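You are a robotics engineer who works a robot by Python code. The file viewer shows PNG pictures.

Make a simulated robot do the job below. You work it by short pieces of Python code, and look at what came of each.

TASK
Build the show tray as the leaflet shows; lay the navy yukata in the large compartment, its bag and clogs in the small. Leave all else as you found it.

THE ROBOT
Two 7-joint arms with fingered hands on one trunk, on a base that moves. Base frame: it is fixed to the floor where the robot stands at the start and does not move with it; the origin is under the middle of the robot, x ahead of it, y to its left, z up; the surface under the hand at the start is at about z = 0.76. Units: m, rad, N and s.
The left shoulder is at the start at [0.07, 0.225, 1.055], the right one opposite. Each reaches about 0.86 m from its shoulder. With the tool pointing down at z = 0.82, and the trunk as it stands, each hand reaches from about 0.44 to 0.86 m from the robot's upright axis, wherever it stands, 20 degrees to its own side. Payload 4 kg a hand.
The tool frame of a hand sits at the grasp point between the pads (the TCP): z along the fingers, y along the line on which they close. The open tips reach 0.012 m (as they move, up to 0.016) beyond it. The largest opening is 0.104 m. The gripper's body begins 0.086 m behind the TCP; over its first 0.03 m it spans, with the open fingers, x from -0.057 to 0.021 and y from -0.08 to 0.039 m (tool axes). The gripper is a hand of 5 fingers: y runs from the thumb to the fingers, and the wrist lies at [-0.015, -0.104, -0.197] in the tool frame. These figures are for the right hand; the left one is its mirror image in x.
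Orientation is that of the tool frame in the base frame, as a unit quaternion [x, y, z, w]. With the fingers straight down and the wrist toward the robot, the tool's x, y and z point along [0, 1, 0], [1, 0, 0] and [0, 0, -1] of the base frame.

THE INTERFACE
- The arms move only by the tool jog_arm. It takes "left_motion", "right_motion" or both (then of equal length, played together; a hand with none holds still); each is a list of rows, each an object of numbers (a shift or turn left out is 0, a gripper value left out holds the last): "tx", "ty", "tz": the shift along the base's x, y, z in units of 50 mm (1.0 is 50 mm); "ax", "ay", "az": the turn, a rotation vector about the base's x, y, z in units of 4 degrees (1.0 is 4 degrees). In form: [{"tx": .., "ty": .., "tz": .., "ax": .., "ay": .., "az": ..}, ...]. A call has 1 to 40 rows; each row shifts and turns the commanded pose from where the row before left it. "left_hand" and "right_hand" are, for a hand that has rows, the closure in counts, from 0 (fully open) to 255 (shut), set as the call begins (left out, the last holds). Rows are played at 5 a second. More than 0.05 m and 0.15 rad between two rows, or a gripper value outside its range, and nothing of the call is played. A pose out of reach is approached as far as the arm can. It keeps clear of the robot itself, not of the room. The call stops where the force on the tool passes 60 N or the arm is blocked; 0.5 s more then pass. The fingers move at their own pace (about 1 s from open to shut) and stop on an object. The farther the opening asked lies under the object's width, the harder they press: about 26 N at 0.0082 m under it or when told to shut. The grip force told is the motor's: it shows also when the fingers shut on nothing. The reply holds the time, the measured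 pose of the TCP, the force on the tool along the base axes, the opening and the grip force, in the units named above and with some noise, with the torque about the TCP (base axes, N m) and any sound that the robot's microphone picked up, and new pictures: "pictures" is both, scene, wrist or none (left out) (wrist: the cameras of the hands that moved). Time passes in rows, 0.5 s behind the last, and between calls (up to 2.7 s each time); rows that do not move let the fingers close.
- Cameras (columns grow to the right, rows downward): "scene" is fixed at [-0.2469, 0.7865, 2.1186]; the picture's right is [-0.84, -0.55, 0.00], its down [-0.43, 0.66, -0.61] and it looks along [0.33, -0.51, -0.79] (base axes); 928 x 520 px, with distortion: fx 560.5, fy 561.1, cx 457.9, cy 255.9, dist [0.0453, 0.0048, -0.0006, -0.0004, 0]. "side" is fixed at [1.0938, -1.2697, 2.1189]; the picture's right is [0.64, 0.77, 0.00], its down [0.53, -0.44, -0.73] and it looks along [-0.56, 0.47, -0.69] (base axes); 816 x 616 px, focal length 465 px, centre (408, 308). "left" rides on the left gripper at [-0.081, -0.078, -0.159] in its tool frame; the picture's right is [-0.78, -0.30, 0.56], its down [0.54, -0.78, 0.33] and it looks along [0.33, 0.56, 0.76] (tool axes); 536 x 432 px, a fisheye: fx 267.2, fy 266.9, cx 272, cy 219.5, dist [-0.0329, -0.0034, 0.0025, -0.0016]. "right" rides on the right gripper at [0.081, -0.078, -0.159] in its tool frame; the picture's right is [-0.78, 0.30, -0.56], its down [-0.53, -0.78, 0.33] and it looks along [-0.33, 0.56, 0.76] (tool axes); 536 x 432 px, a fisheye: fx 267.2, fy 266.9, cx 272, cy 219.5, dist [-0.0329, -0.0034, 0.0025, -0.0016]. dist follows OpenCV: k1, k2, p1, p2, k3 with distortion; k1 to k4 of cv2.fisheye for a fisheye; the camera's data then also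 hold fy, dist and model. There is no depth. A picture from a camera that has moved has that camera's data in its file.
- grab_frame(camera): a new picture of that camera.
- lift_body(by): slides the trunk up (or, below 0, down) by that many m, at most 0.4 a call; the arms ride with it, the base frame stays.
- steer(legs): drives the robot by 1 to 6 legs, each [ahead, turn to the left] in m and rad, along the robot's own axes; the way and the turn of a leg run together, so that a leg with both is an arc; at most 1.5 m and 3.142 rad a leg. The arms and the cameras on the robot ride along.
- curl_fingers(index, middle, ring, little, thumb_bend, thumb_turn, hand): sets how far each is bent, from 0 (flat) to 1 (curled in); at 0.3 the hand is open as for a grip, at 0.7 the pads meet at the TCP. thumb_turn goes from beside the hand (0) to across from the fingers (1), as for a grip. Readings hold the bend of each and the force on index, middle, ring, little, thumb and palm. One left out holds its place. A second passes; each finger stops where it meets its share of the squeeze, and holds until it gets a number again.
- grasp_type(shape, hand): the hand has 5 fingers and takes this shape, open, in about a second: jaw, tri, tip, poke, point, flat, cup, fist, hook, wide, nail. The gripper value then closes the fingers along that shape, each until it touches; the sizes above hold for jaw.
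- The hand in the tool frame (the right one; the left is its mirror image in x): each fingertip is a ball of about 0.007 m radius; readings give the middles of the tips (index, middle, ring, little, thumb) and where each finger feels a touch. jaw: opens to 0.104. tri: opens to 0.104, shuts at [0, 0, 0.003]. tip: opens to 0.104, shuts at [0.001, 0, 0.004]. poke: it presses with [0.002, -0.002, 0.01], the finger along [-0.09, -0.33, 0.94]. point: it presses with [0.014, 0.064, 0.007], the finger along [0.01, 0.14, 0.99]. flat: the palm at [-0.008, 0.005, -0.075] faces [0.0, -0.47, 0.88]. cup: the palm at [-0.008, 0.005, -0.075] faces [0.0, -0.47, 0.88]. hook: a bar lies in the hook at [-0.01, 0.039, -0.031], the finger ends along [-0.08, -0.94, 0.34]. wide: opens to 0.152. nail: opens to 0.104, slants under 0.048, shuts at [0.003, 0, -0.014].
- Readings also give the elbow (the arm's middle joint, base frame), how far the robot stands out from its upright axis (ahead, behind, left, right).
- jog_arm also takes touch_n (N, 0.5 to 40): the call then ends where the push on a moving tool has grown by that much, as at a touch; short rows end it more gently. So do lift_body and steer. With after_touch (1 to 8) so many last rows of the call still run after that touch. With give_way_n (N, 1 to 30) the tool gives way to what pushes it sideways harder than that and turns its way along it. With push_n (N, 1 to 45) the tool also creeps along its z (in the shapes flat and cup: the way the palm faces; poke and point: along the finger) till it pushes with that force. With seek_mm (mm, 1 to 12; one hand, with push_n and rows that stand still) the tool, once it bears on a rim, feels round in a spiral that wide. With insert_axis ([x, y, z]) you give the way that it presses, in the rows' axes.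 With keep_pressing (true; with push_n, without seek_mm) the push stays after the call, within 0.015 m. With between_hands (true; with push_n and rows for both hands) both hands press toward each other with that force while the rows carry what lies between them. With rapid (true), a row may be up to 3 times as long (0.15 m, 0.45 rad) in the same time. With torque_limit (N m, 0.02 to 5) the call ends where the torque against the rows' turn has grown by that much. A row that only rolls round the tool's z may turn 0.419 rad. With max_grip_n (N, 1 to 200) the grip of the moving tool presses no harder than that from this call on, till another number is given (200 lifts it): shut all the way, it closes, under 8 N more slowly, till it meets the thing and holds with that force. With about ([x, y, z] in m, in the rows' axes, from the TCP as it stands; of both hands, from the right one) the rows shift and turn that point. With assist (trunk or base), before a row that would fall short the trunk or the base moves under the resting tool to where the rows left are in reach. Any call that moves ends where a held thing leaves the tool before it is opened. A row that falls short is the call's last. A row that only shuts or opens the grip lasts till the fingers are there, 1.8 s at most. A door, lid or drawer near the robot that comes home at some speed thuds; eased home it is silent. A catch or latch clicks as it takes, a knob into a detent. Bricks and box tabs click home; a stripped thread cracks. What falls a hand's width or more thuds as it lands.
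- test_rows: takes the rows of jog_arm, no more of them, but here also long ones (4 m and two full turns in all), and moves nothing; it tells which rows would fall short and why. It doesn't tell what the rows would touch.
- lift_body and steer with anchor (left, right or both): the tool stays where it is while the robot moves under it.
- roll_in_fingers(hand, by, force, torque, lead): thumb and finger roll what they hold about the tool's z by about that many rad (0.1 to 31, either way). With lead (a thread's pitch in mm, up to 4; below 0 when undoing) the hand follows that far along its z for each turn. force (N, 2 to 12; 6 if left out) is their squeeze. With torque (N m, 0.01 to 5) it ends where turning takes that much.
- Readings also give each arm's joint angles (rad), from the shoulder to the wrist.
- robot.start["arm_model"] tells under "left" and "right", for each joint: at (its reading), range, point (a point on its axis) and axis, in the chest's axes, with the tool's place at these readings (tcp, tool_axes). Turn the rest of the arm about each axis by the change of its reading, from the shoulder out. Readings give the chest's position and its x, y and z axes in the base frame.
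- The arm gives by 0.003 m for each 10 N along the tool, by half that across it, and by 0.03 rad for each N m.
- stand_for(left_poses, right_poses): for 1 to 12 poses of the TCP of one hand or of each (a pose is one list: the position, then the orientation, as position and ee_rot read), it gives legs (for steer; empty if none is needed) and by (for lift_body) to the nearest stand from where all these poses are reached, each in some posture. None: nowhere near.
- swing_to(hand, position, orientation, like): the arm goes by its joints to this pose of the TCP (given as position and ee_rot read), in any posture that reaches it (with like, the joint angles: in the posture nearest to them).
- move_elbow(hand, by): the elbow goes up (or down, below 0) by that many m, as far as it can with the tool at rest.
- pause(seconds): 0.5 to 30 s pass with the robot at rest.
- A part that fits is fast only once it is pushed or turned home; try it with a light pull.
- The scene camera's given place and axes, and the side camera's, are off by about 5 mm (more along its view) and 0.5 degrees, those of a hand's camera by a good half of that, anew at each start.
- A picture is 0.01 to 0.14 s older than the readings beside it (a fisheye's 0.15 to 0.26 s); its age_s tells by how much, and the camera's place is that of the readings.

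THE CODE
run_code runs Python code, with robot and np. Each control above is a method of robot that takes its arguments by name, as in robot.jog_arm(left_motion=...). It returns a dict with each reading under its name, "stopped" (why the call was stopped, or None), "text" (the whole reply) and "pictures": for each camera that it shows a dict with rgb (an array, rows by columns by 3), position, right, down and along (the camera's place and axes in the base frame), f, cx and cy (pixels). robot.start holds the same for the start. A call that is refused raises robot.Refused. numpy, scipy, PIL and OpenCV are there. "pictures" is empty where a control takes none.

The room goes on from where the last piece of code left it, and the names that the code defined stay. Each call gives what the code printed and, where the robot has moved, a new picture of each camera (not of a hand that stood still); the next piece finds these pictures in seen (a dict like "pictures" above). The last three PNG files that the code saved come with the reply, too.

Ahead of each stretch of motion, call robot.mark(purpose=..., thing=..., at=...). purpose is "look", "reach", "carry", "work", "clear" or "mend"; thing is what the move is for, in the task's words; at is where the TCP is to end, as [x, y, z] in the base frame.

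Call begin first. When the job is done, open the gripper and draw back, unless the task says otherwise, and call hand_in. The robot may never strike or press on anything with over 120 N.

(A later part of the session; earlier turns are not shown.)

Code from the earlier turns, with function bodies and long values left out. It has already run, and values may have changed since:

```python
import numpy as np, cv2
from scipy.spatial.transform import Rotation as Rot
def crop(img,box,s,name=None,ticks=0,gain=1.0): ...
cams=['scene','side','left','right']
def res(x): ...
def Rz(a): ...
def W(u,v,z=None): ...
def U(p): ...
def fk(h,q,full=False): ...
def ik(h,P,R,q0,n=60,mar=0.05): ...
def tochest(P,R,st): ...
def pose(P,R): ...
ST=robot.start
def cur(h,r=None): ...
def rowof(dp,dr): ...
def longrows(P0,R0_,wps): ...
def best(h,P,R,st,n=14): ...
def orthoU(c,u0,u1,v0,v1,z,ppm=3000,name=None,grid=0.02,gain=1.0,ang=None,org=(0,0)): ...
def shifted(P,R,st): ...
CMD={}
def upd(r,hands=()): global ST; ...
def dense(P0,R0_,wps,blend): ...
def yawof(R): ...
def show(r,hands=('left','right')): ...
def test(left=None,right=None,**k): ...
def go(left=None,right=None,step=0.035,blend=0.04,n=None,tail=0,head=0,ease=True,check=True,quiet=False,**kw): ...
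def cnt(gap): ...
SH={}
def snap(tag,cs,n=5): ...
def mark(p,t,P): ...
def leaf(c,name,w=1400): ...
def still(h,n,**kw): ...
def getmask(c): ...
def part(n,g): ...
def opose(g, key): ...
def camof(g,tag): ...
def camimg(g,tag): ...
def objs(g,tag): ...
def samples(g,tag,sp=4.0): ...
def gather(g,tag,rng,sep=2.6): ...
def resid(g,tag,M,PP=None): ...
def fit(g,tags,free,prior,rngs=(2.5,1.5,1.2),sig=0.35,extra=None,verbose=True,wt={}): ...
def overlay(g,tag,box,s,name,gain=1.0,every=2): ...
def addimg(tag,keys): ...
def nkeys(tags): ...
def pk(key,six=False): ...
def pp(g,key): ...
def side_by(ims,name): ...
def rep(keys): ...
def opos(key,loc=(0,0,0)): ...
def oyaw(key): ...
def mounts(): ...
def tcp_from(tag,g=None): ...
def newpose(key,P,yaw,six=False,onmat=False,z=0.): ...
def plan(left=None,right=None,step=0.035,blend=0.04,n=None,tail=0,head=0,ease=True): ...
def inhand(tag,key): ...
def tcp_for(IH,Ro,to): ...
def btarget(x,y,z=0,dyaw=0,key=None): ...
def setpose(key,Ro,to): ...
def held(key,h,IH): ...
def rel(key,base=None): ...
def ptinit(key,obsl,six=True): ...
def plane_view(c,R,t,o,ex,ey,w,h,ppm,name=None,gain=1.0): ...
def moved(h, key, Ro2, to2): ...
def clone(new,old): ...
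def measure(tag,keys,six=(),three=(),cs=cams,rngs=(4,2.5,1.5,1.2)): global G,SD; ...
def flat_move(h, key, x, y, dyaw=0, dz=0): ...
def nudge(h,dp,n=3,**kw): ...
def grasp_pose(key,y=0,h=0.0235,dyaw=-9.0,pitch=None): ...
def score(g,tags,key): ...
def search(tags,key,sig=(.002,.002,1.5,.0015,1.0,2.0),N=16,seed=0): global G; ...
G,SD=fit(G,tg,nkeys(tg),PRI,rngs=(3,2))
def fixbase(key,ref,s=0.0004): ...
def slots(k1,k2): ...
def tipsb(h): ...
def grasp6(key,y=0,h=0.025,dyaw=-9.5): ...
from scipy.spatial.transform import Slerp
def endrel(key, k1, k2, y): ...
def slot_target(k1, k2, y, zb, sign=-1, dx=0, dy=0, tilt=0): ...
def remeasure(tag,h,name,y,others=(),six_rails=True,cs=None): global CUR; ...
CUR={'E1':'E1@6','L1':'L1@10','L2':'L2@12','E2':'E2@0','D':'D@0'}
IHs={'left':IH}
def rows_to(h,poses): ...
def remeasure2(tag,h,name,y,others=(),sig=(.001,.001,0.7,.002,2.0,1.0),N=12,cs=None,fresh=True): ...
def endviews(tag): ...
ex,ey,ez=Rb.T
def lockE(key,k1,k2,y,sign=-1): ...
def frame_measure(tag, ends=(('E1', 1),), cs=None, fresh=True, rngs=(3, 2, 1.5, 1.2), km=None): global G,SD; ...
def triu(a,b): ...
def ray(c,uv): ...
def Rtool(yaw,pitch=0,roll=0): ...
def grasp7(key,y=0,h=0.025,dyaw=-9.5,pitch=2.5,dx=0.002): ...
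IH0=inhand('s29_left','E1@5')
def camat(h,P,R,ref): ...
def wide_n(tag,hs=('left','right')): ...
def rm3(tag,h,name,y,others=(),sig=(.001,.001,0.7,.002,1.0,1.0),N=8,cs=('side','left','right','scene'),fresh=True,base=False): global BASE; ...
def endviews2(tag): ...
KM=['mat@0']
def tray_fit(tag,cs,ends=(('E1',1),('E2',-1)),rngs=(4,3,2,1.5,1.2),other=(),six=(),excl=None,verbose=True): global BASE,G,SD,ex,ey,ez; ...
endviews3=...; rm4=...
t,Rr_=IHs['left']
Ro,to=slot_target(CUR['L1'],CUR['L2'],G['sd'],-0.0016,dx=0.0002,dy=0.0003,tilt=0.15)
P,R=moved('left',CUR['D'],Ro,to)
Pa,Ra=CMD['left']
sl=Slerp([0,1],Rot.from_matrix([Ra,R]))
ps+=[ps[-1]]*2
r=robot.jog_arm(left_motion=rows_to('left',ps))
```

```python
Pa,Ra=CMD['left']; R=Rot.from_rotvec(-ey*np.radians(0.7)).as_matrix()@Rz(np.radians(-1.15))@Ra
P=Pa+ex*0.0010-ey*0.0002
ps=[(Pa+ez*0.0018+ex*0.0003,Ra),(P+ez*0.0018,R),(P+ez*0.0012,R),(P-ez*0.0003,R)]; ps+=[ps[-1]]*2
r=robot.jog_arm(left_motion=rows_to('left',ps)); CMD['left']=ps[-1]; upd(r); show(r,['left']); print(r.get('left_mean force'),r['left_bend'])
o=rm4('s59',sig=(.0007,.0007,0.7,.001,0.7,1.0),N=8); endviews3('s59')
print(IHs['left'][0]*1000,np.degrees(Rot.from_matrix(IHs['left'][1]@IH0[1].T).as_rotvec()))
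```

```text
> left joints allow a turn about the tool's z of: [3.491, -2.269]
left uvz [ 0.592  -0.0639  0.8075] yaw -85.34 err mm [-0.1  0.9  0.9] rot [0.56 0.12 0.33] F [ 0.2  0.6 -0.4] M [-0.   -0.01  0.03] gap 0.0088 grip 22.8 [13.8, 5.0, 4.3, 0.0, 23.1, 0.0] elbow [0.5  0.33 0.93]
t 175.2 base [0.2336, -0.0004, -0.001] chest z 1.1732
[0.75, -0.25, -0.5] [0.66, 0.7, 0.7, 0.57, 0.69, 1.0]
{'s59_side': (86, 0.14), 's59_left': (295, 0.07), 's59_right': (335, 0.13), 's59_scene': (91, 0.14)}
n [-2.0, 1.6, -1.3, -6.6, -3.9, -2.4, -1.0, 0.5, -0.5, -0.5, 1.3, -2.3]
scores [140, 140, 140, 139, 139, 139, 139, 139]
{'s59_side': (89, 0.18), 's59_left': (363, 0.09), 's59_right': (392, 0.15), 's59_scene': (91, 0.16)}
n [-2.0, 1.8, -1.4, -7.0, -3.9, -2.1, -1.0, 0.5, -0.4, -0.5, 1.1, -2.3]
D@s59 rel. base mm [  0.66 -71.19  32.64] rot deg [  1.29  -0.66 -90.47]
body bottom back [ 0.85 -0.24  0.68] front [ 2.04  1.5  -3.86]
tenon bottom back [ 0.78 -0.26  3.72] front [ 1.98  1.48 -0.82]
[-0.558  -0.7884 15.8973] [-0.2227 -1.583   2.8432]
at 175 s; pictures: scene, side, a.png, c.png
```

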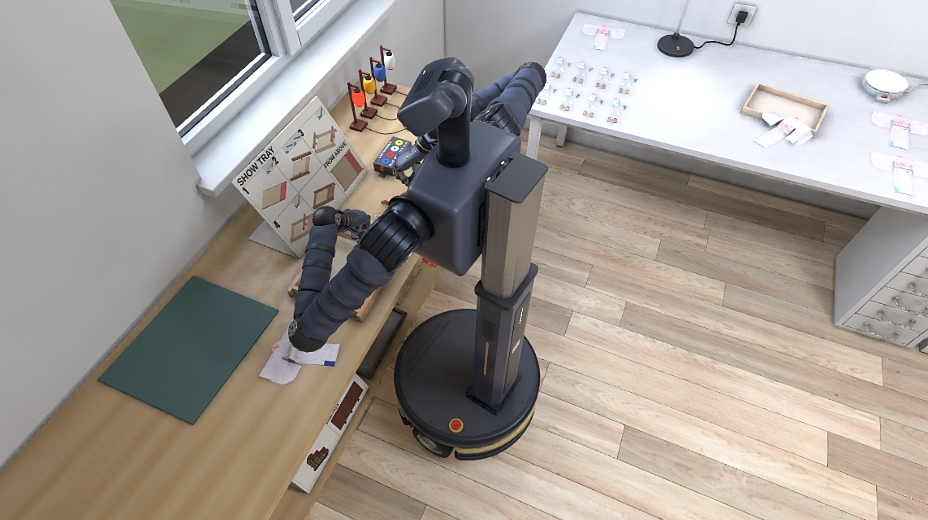

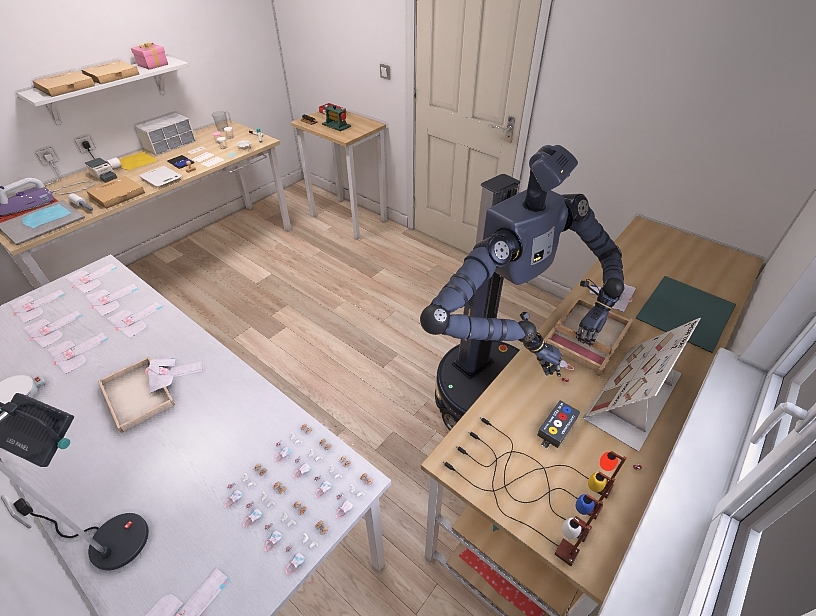

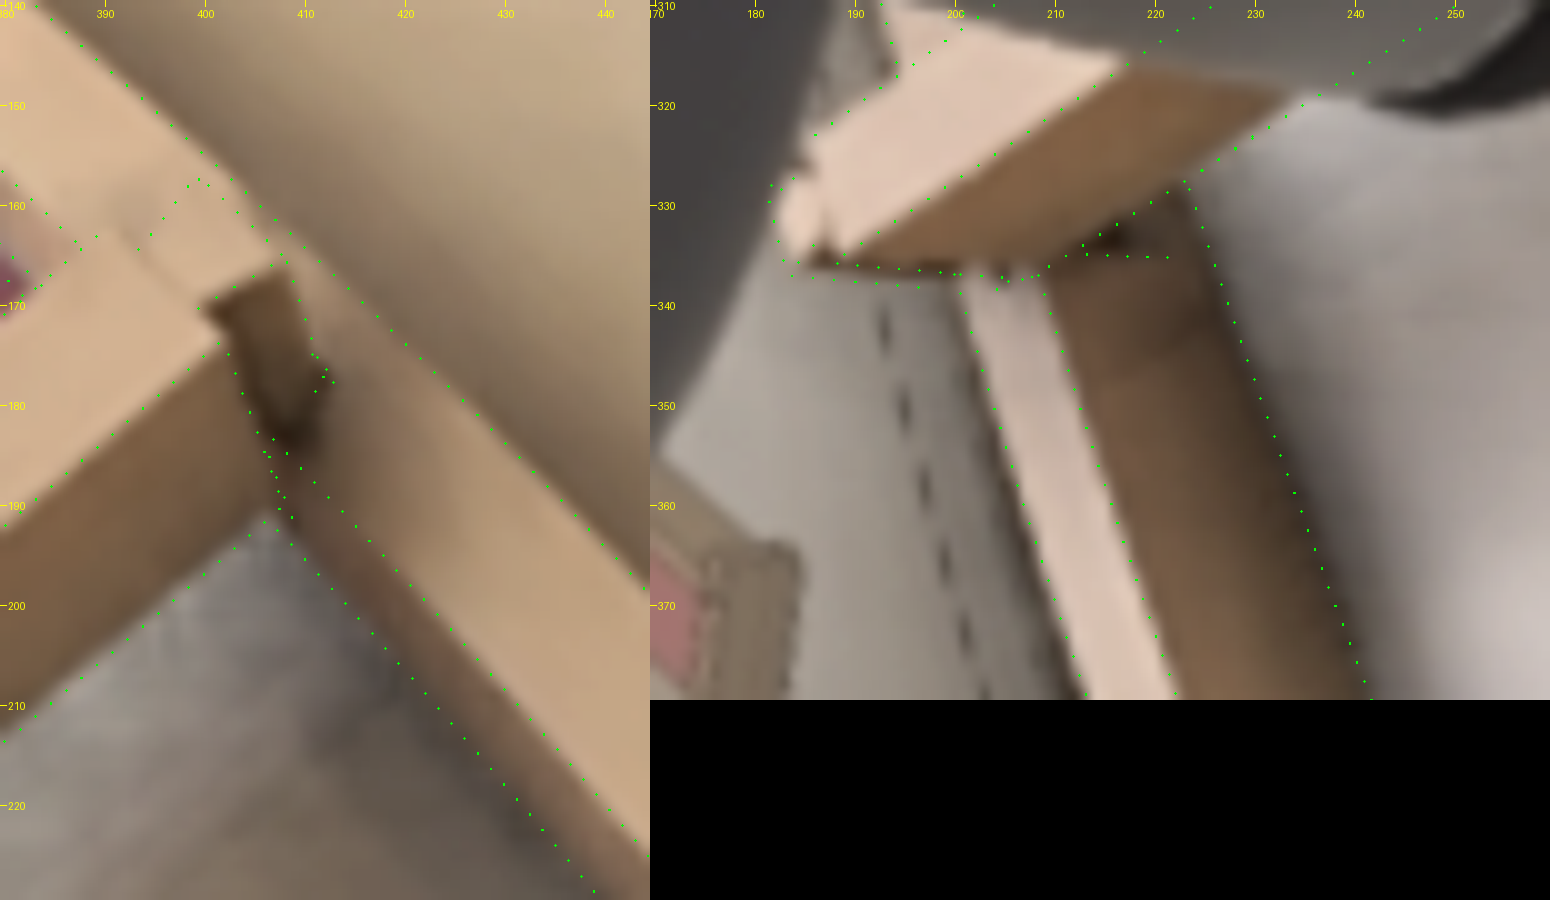

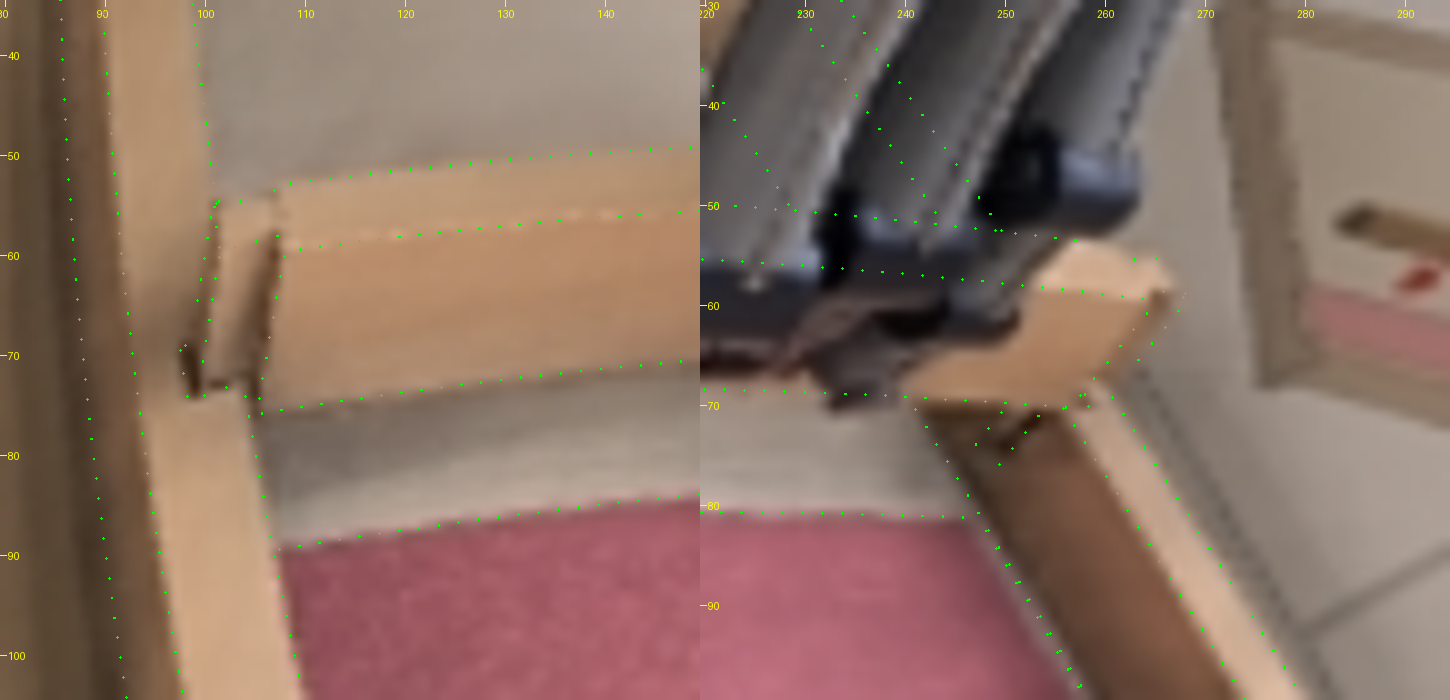

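```python
Pa,Ra=CMD['left']; R=Rot.from_rotvec(ey*np.radians(0.6)+ex*np.radians(-0.5)).as_matrix()@Rz(np.radians(0.4))@Ra
P=Pa-ex*0.0023+ey*0.0006
ps=[(Pa+ez*0.0007-ex*0.001+ey*0.0003,Ra),(P+ez*0.0007,Ra),(P+ez*0.0003,R),(P-ez*0.002,R),(P-ez*0.0036+ex*0.0003,R)]
ps+=[(P-ez*(0.0036+0.00012*i)+ex*0.0003-ey*0.0003*i,R) for i in range(1,9)]; ps+=[ps[-1]]*2
r=robot.jog_arm(left_motion=rows_to('left',ps)); CMD['left']=ps[-1]; upd(r); show(r,['left']); print(r.get('left_mean force'),r['left_bend'])
snap('s60',cams,5)
KMs=KM
o=rm4('s60',sig=(.0007,.0007,0.7,.001,1.0,1.0),N=8,fresh=False); endviews3('s60')
print(IHs['left'][0]*1000,np.degrees(Rot.from_matrix(IHs['left'][1]@IH0[1].T).as_rotvec()))
```

```text
> left joints allow a turn about the tool's z of: [3.491, -2.269]
left uvz [ 0.5909 -0.0668  0.8024] yaw -85.24 err mm [ 0.8 -0.3  0.4] rot [ 0.3  -0.13  0.02] F [-0.4  2.4  0. ] M [-0.   -0.01  0.03] gap 0.0088 grip 23.3 [13.7, 4.9, 4.0, 0.0, 23.7, 0.0] elbow [0.5  0.33 0.93]
t 178.3 base [0.2335, -0.0004, -0.001] chest z 1.1732
[-0.5, 0.75, -0.45] [0.66, 0.7, 0.7, 0.57, 0.68, 1.0]
{'s60_side': (85, 0.14), 's60_left': (285, 0.08), 's60_right': (329, 0.15), 's60_scene': (91, 0.14)}
n [-0.7, 1.4, -0.6, -3.8, -0.8, -1.7, -1.2, -0.3, -0.8, 0.9, 0.1, -1.1]
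scores [133, 133, 133, 133, 133, 132, 132, 132]
{'s60_side': (85, 0.17), 's60_left': (358, 0.08), 's60_right': (384, 0.17), 's60_scene': (91, 0.16)}
n [-0.5, 1.7, -0.8, -4.5, -0.1, -1.0, -1.1, -0.3, -0.8, 0.9, 0.2, -1.1]
D@s60 rel. base mm [ -0.8  -72.15  27.71] rot deg [  0.68  -1.27 -90.17]
body bottom back [-0.6  -0.62 -4.25] front [ 0.59 -0.02 -8.8 ]
tenon bottom back [-0.67 -0.6  -1.2 ] front [ 0.52 -0.   -5.76]
[-0.5886 -0.8189 15.7991] [-0.3624 -1.4141  2.666 ]
at 178 s; pictures: scene, left, side, a.png, c.png
```

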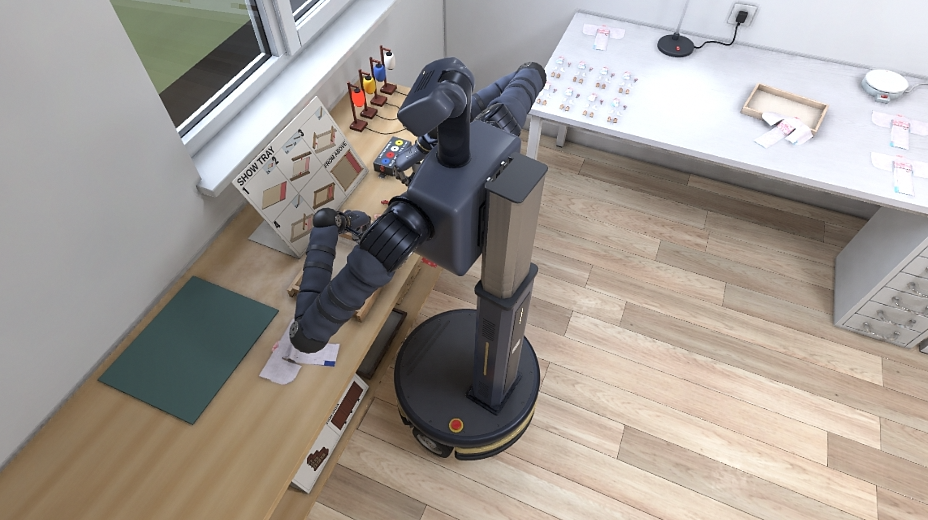

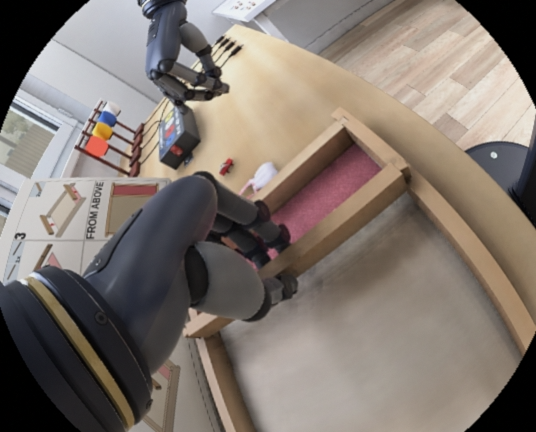

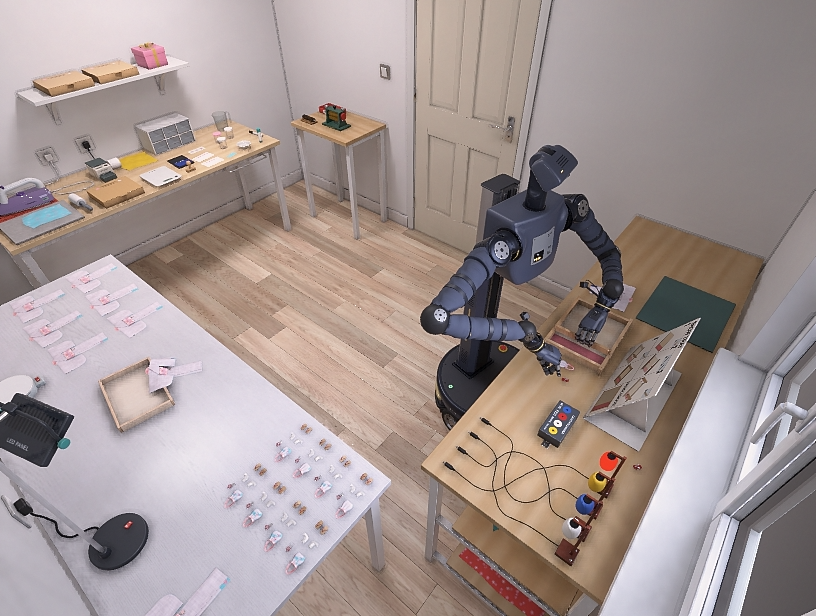

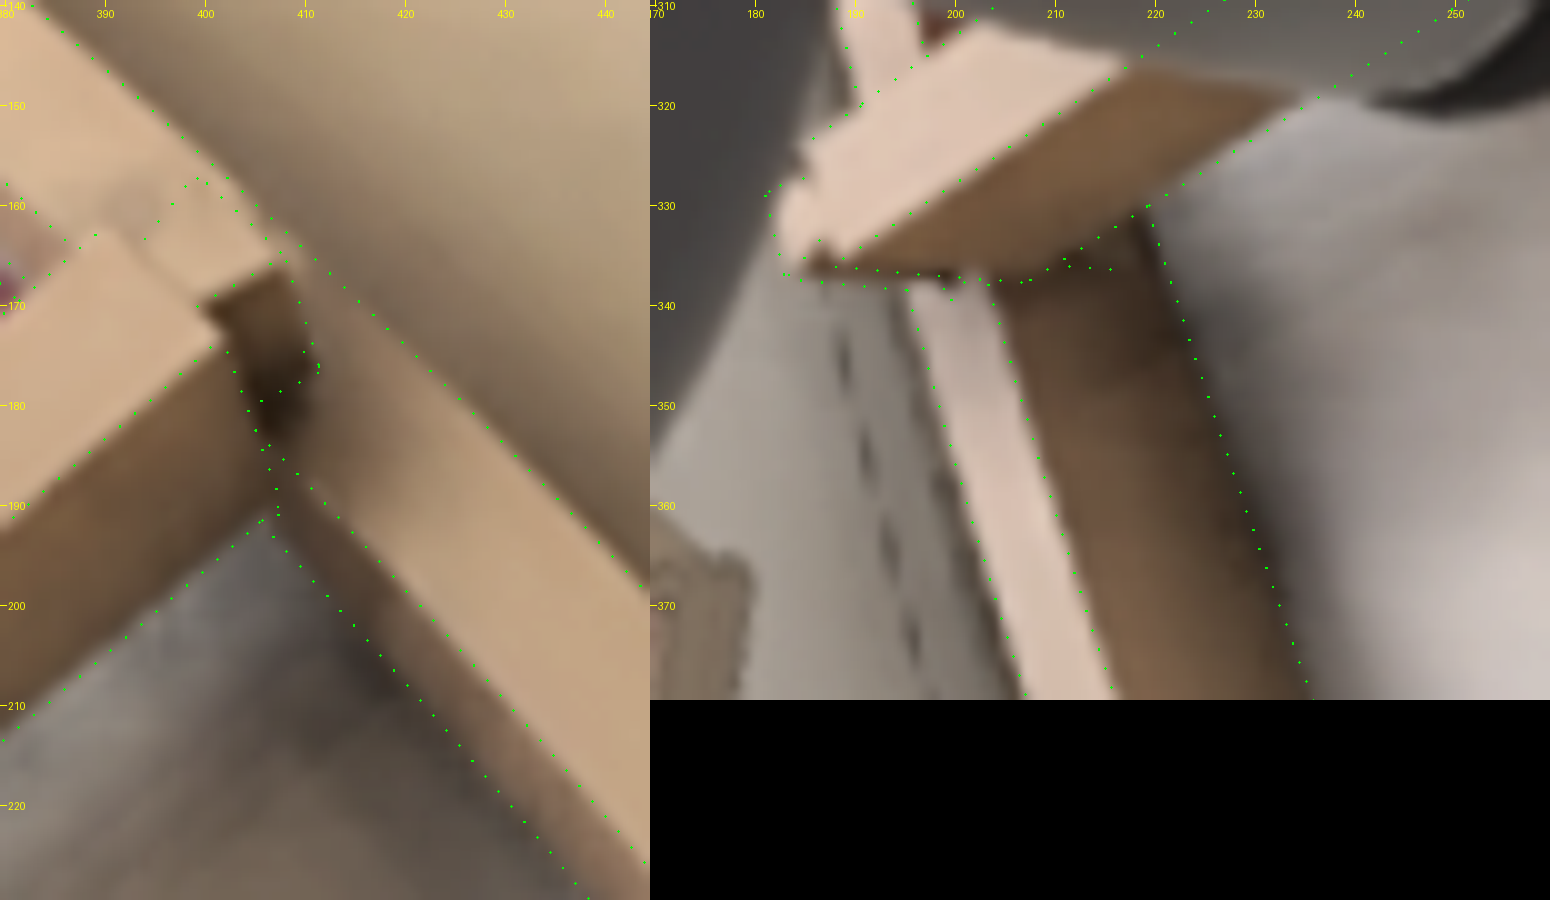

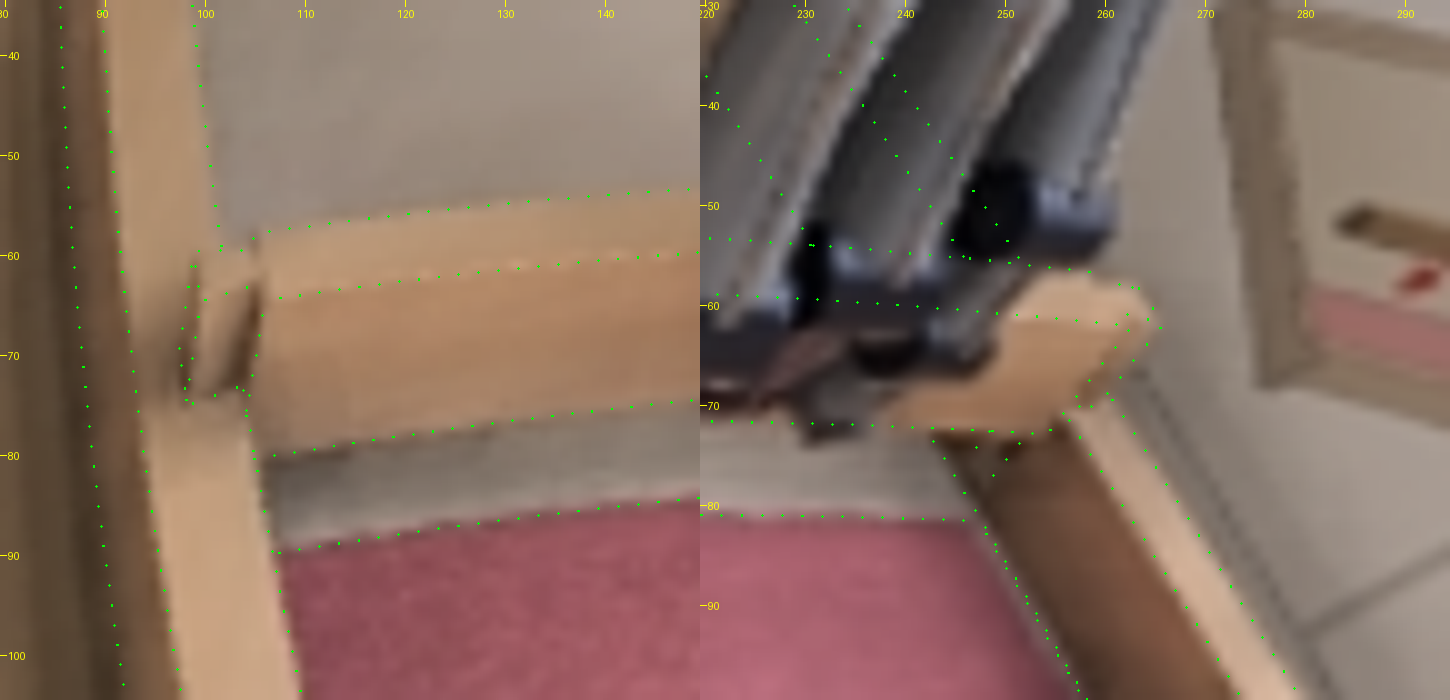

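```python
Pa,Ra=CMD['left']; R=Rot.from_rotvec(ey*np.radians(1.2)).as_matrix()@Ra
P=Pa-ez*0.003+ey*0.0003
ps=[((Pa+P)/2,Slerp([0,1],Rot.from_matrix([Ra,R]))(0.5).as_matrix()),(P,R)]; ps+=[ps[-1]]*2
r=robot.jog_arm(left_motion=rows_to('left',ps)); CMD['left']=ps[-1]; upd(r); show(r,['left']); print(r.get('left_mean force'))
o=rm4('s61',sig=(.0007,.0007,0.7,.001,1.5,1.0),N=8); endviews3('s61')
print(IHs['left'][0]*1000,np.degrees(Rot.from_matrix(IHs['left'][1]@IH0[1].T).as_rotvec()))
```

```text
> left joints allow a turn about the tool's z of: [3.491, -2.269]
left uvz [ 0.5913 -0.065   0.8007] yaw -85.32 err mm [1.1 1.3 1.7] rot [ 0.19  0.19 -0.14] F [ 0.3  0.3 -0.8] M [ 0.01 -0.08 -0.05] gap 0.0088 grip 23.1 [13.6, 5.0, 4.2, 0.0, 23.5, 0.0] elbow [0.5  0.33 0.93]
t 179.2 base [0.2336, -0.0004, -0.001] chest z 1.1732
[-0.13, 0.91, -0.41]
{'s61_side': (85, 0.14), 's61_left': (307, 0.08), 's61_right': (324, 0.14), 's61_scene': (91, 0.14)}
n [-0.0, 1.7, -0.9, -4.3, -2.4, -3.6, -0.8, -0.4, -1.0, 1.4, 0.4, -0.4]
scores [131, 131, 130, 130, 130, 130, 130, 130]
{'s61_side': (83, 0.09), 's61_left': (373, 0.09), 's61_right': (383, 0.18), 's61_scene': (91, 0.16)}
n [0.1, 2.1, -1.2, -5.3, -1.6, -2.8, -0.9, -0.4, -1.0, 1.3, 0.3, -0.6]
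D@s61 rel. base mm [ -0.99 -72.    24.9 ] rot deg [ -0.31  -0.93 -90.09]
body bottom back [-0.77 -0.33 -8.62] front [  0.37  -0.02 -10.06]
tenon bottom back [-0.79 -0.29 -5.57] front [ 0.35  0.02 -7.01]
[-0.514  -0.6179 16.1201] [-0.524  -0.7866  2.73  ]
at 179 s; pictures: scene, side, a.png, c.png
```

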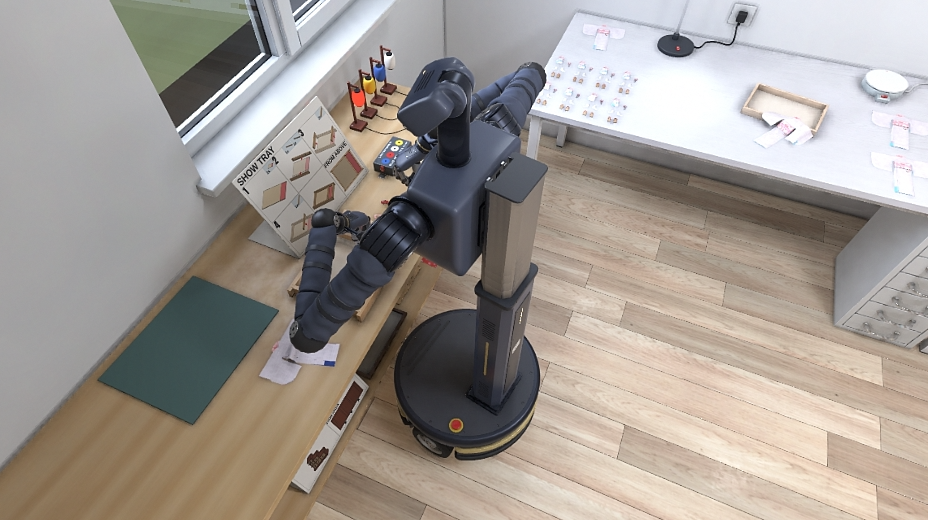

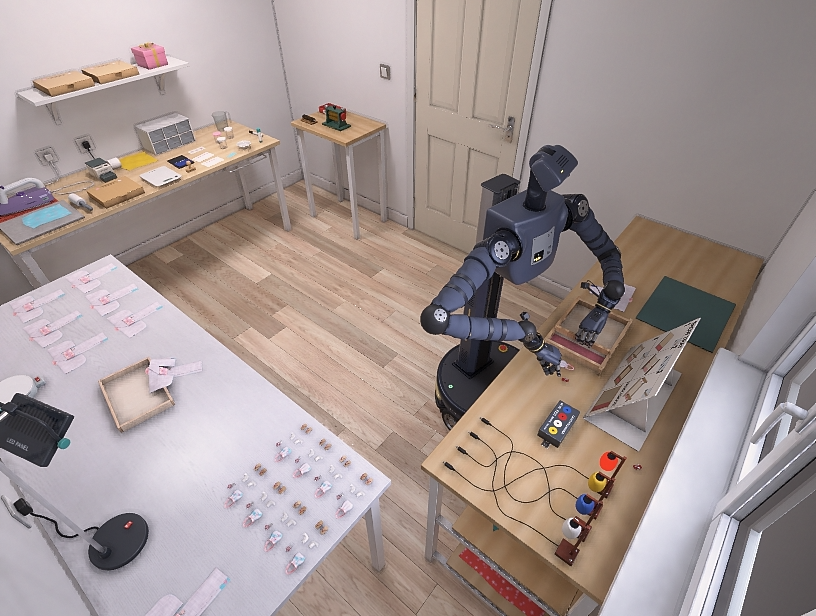

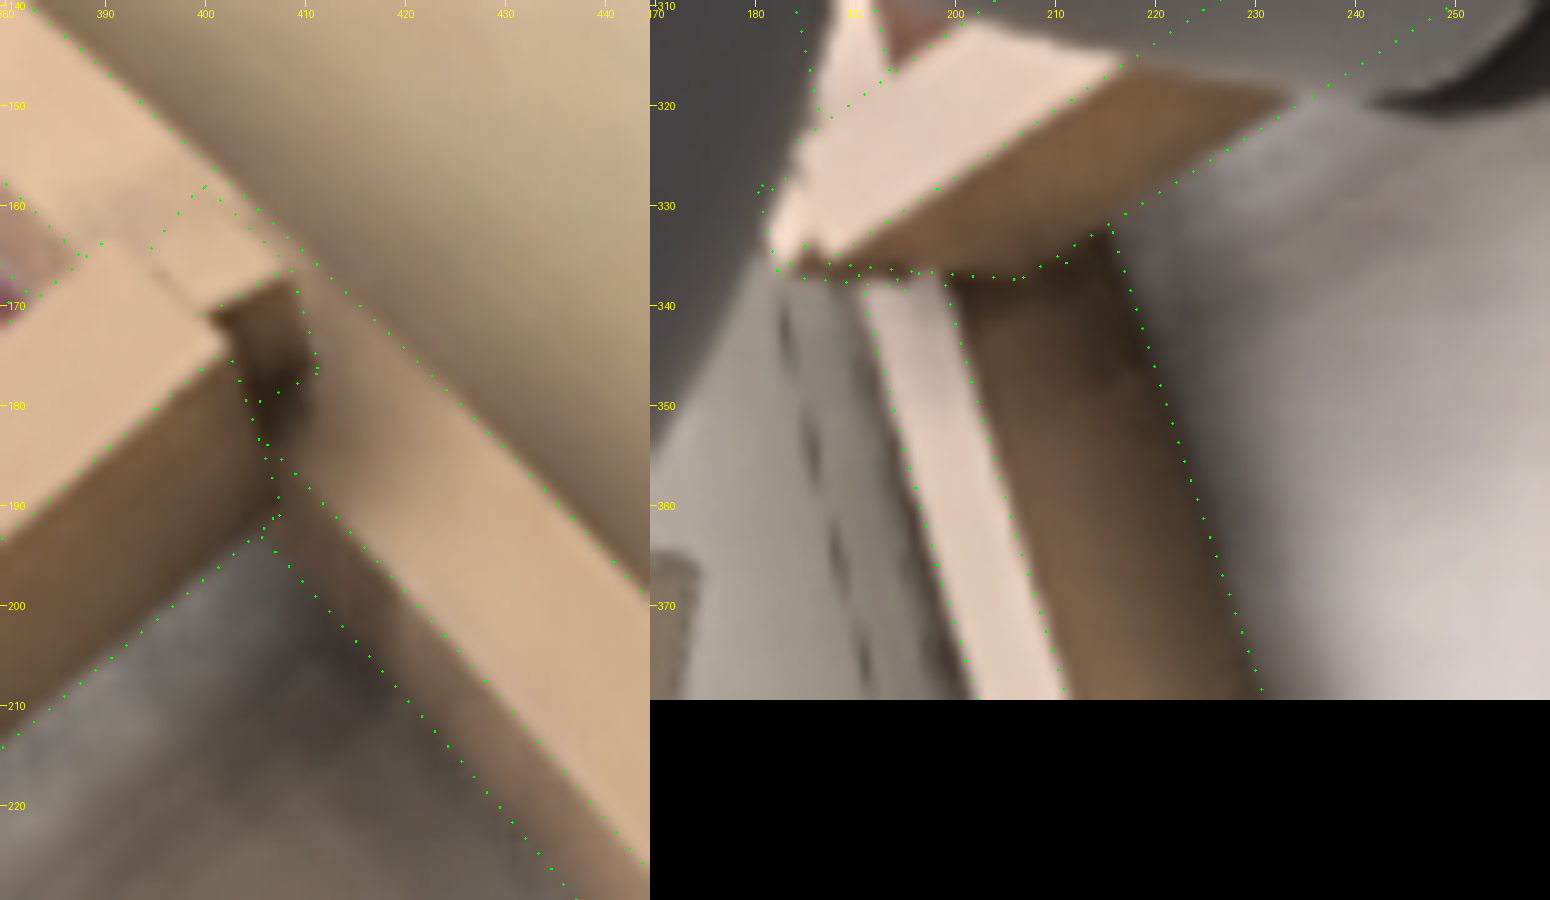

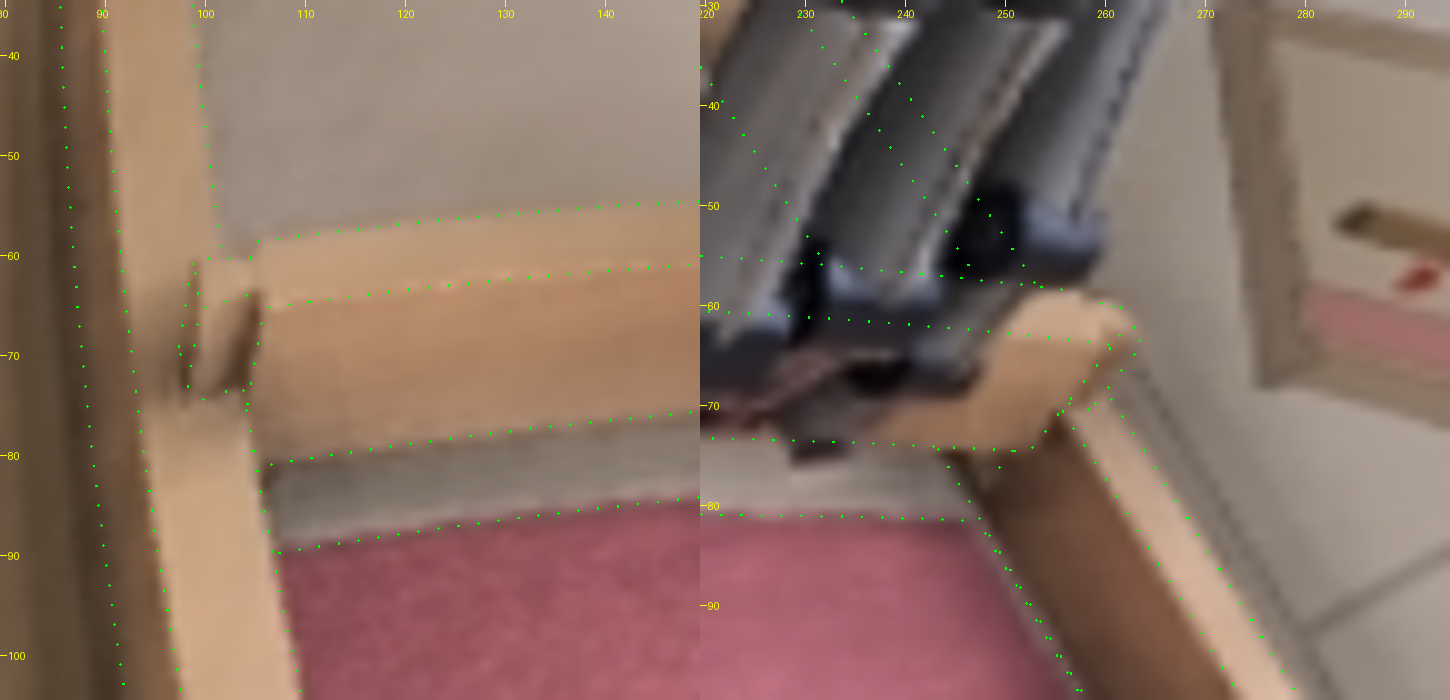

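```python
Pa,Ra=CMD['left']; R=Rot.from_rotvec(ey*np.radians(0.3)).as_matrix()@Ra
ps=[(Pa-ez*z,R) for z in (0.003,0.007,0.011,0.014,0.0165,0.019,0.0215,0.0215,0.0215)]
mark('work','divider',Pa-ez*0.0145)
r=robot.jog_arm(left_motion=rows_to('left',ps)); CMD['left']=ps[-1]; upd(r); show(r,['left']); print(r.get('left_mean force'))
snap('s62',cams,5)
side_by([crop(SH['s62_left'],(380,140,445,230),10,None,10,1.1),crop(SH['s62_left'],(170,310,260,380),10,None,10,1.1)],'a.png')
side_by([crop(SH['s62_right'],(80,35,150,105),10,None,10,1.0),crop(SH['s62_right'],(220,30,295,100),10,None,10,1.0)],'c.png')
```

```text
> left joints allow a turn about the tool's z of: [3.491, -2.094]
left uvz [ 0.5908 -0.0664  0.7849] yaw -85.09 err mm [ 0.7 -0.1  7.4] rot [ 0.08 -0.09  0.09] F [ 0.2  2.3 15. ] M [ 0.06 -0.07  0.  ] gap 0.0088 grip 25.7 [14.1, 5.6, 4.8, 0.0, 28.2, 0.0] elbow [0.49 0.33 0.93]
t 181.1 base [0.2335, -0.0004, -0.001] chest z 1.1741
[-0.68, 3.39, 15.19]
at 181 s; pictures: scene, left, side, a.png, c.png
```

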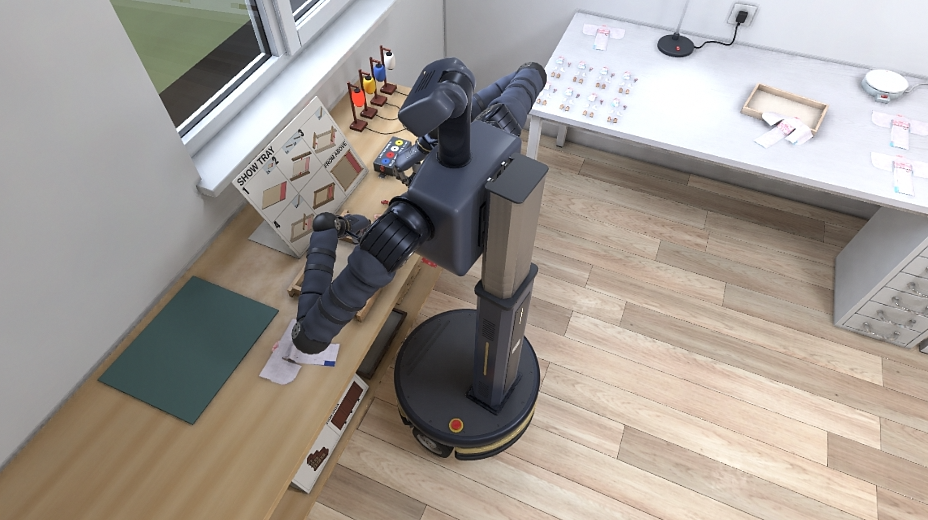

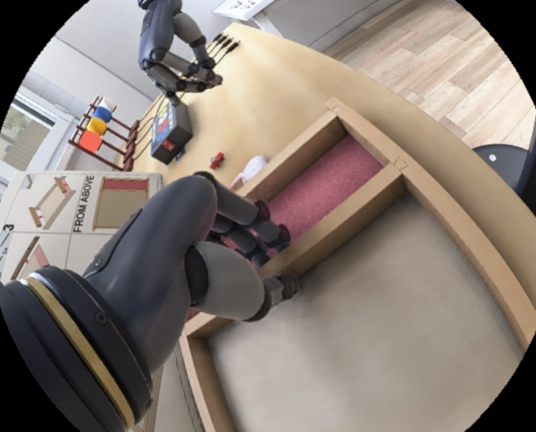

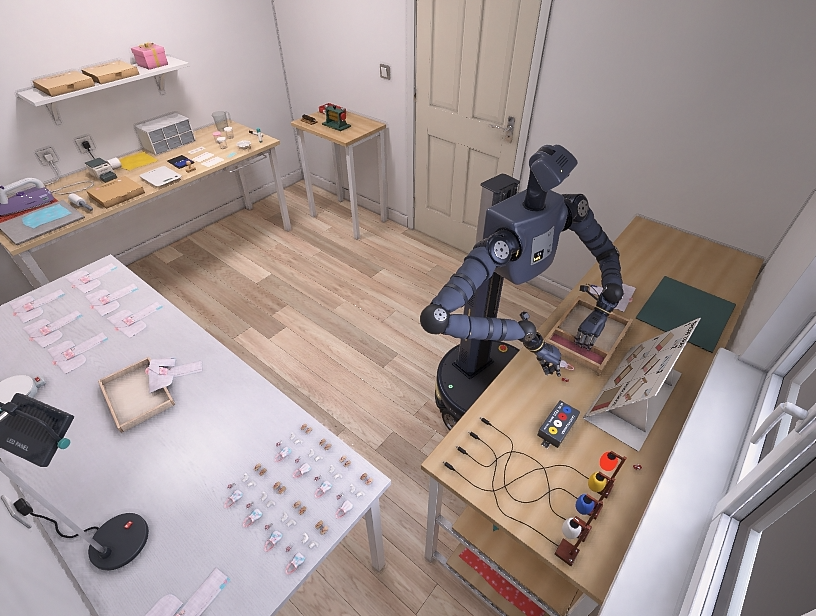

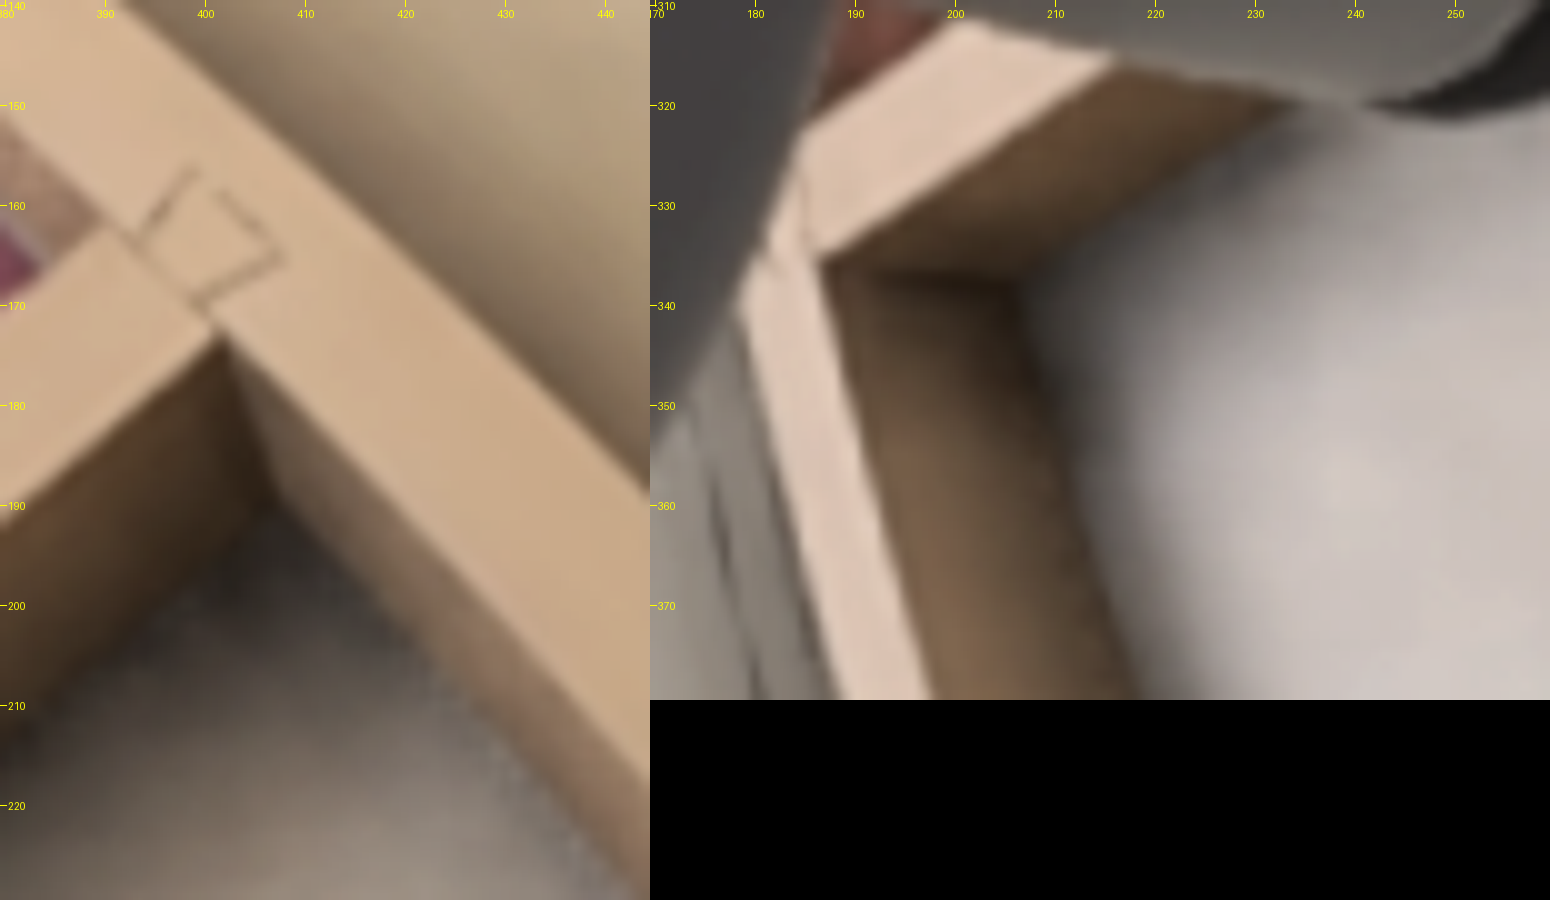

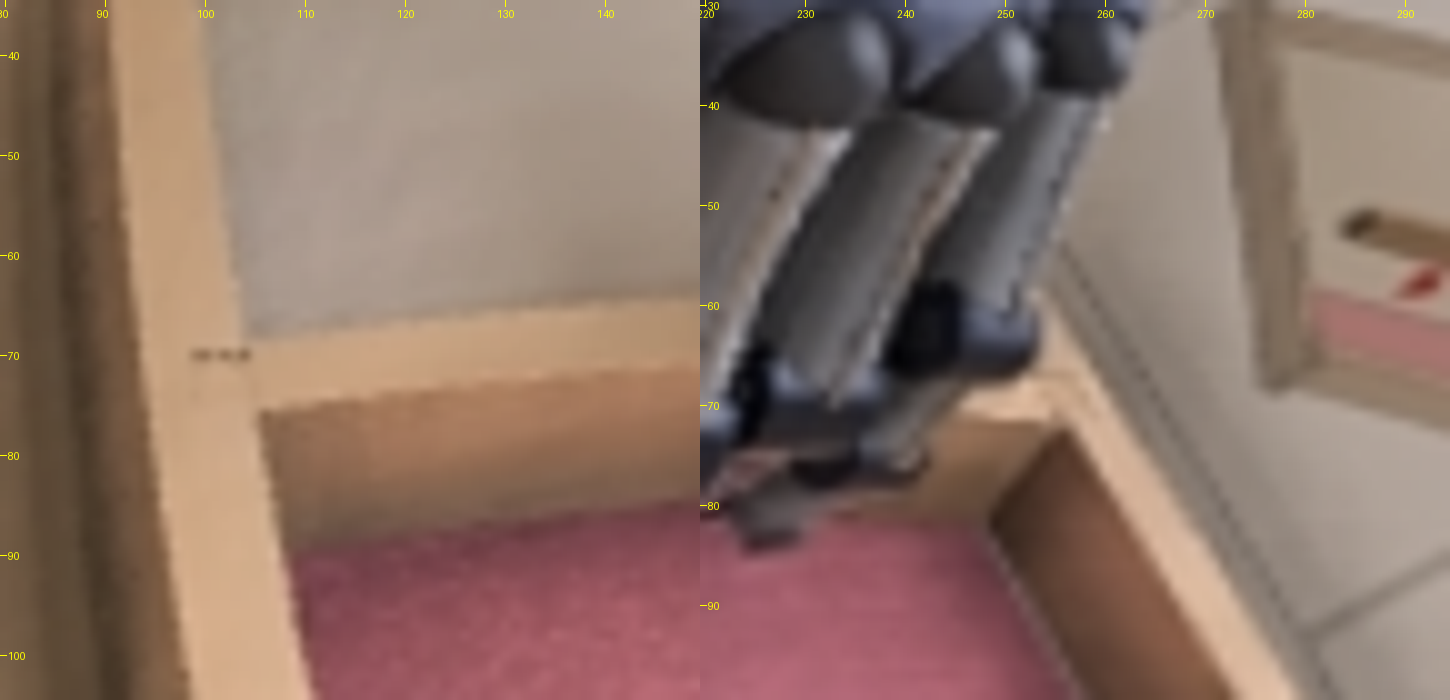

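```python
ims=[orthoU(camimg(G,t),0.44,0.72,0.17,0.45,G['zt']+0.001,2700,None,0.02) for t in ('s44_scene','s29_left')]
side_by(ims,'a.png')
ims=[orthoU(camimg(G,t),0.44,0.72,0.17,0.45,G['zt']+0.001,2700,None,0.02) for t in ('s53_side','s30_left')]
side_by(ims,'b.png')
print([k for k in SH.keys()][:60])
```

```text
['s0_scene', 's0_side', 's0_left', 's0_right', 's1_scene', 's1_side', 's1_left', 's1_right', 's2_scene', 's2_side', 's2_left', 's2_right', 's3_left', 's3_right', 's4_left', 's4_right', 's5_left', 's5_right', 's5_scene', 's6_left', 's7_left', 's7_scene', 's7_side', 's8_left', 's8_scene', 's9_left', 's10_scene', 's10_side', 's10_left', 's10_right', 's11_scene', 's11_side', 's11_left', 's11_right', 's12_scene', 's12_side', 's12_left', 's12_right', 's13_scene', 's13_side', 's13_left', 's13_right', 's14_left', 's14_right', 's15_left', 's15_right', 's16_left', 's16_right', 's17_left', 's17_right', 's18_scene', 's18_side', 's18_left', 's18_right', 's19_left', 's19_scene', 's19_side', 's20_left', 's20_scene', 's21_scene']
at 181 s; pictures: a.png, b.png
```

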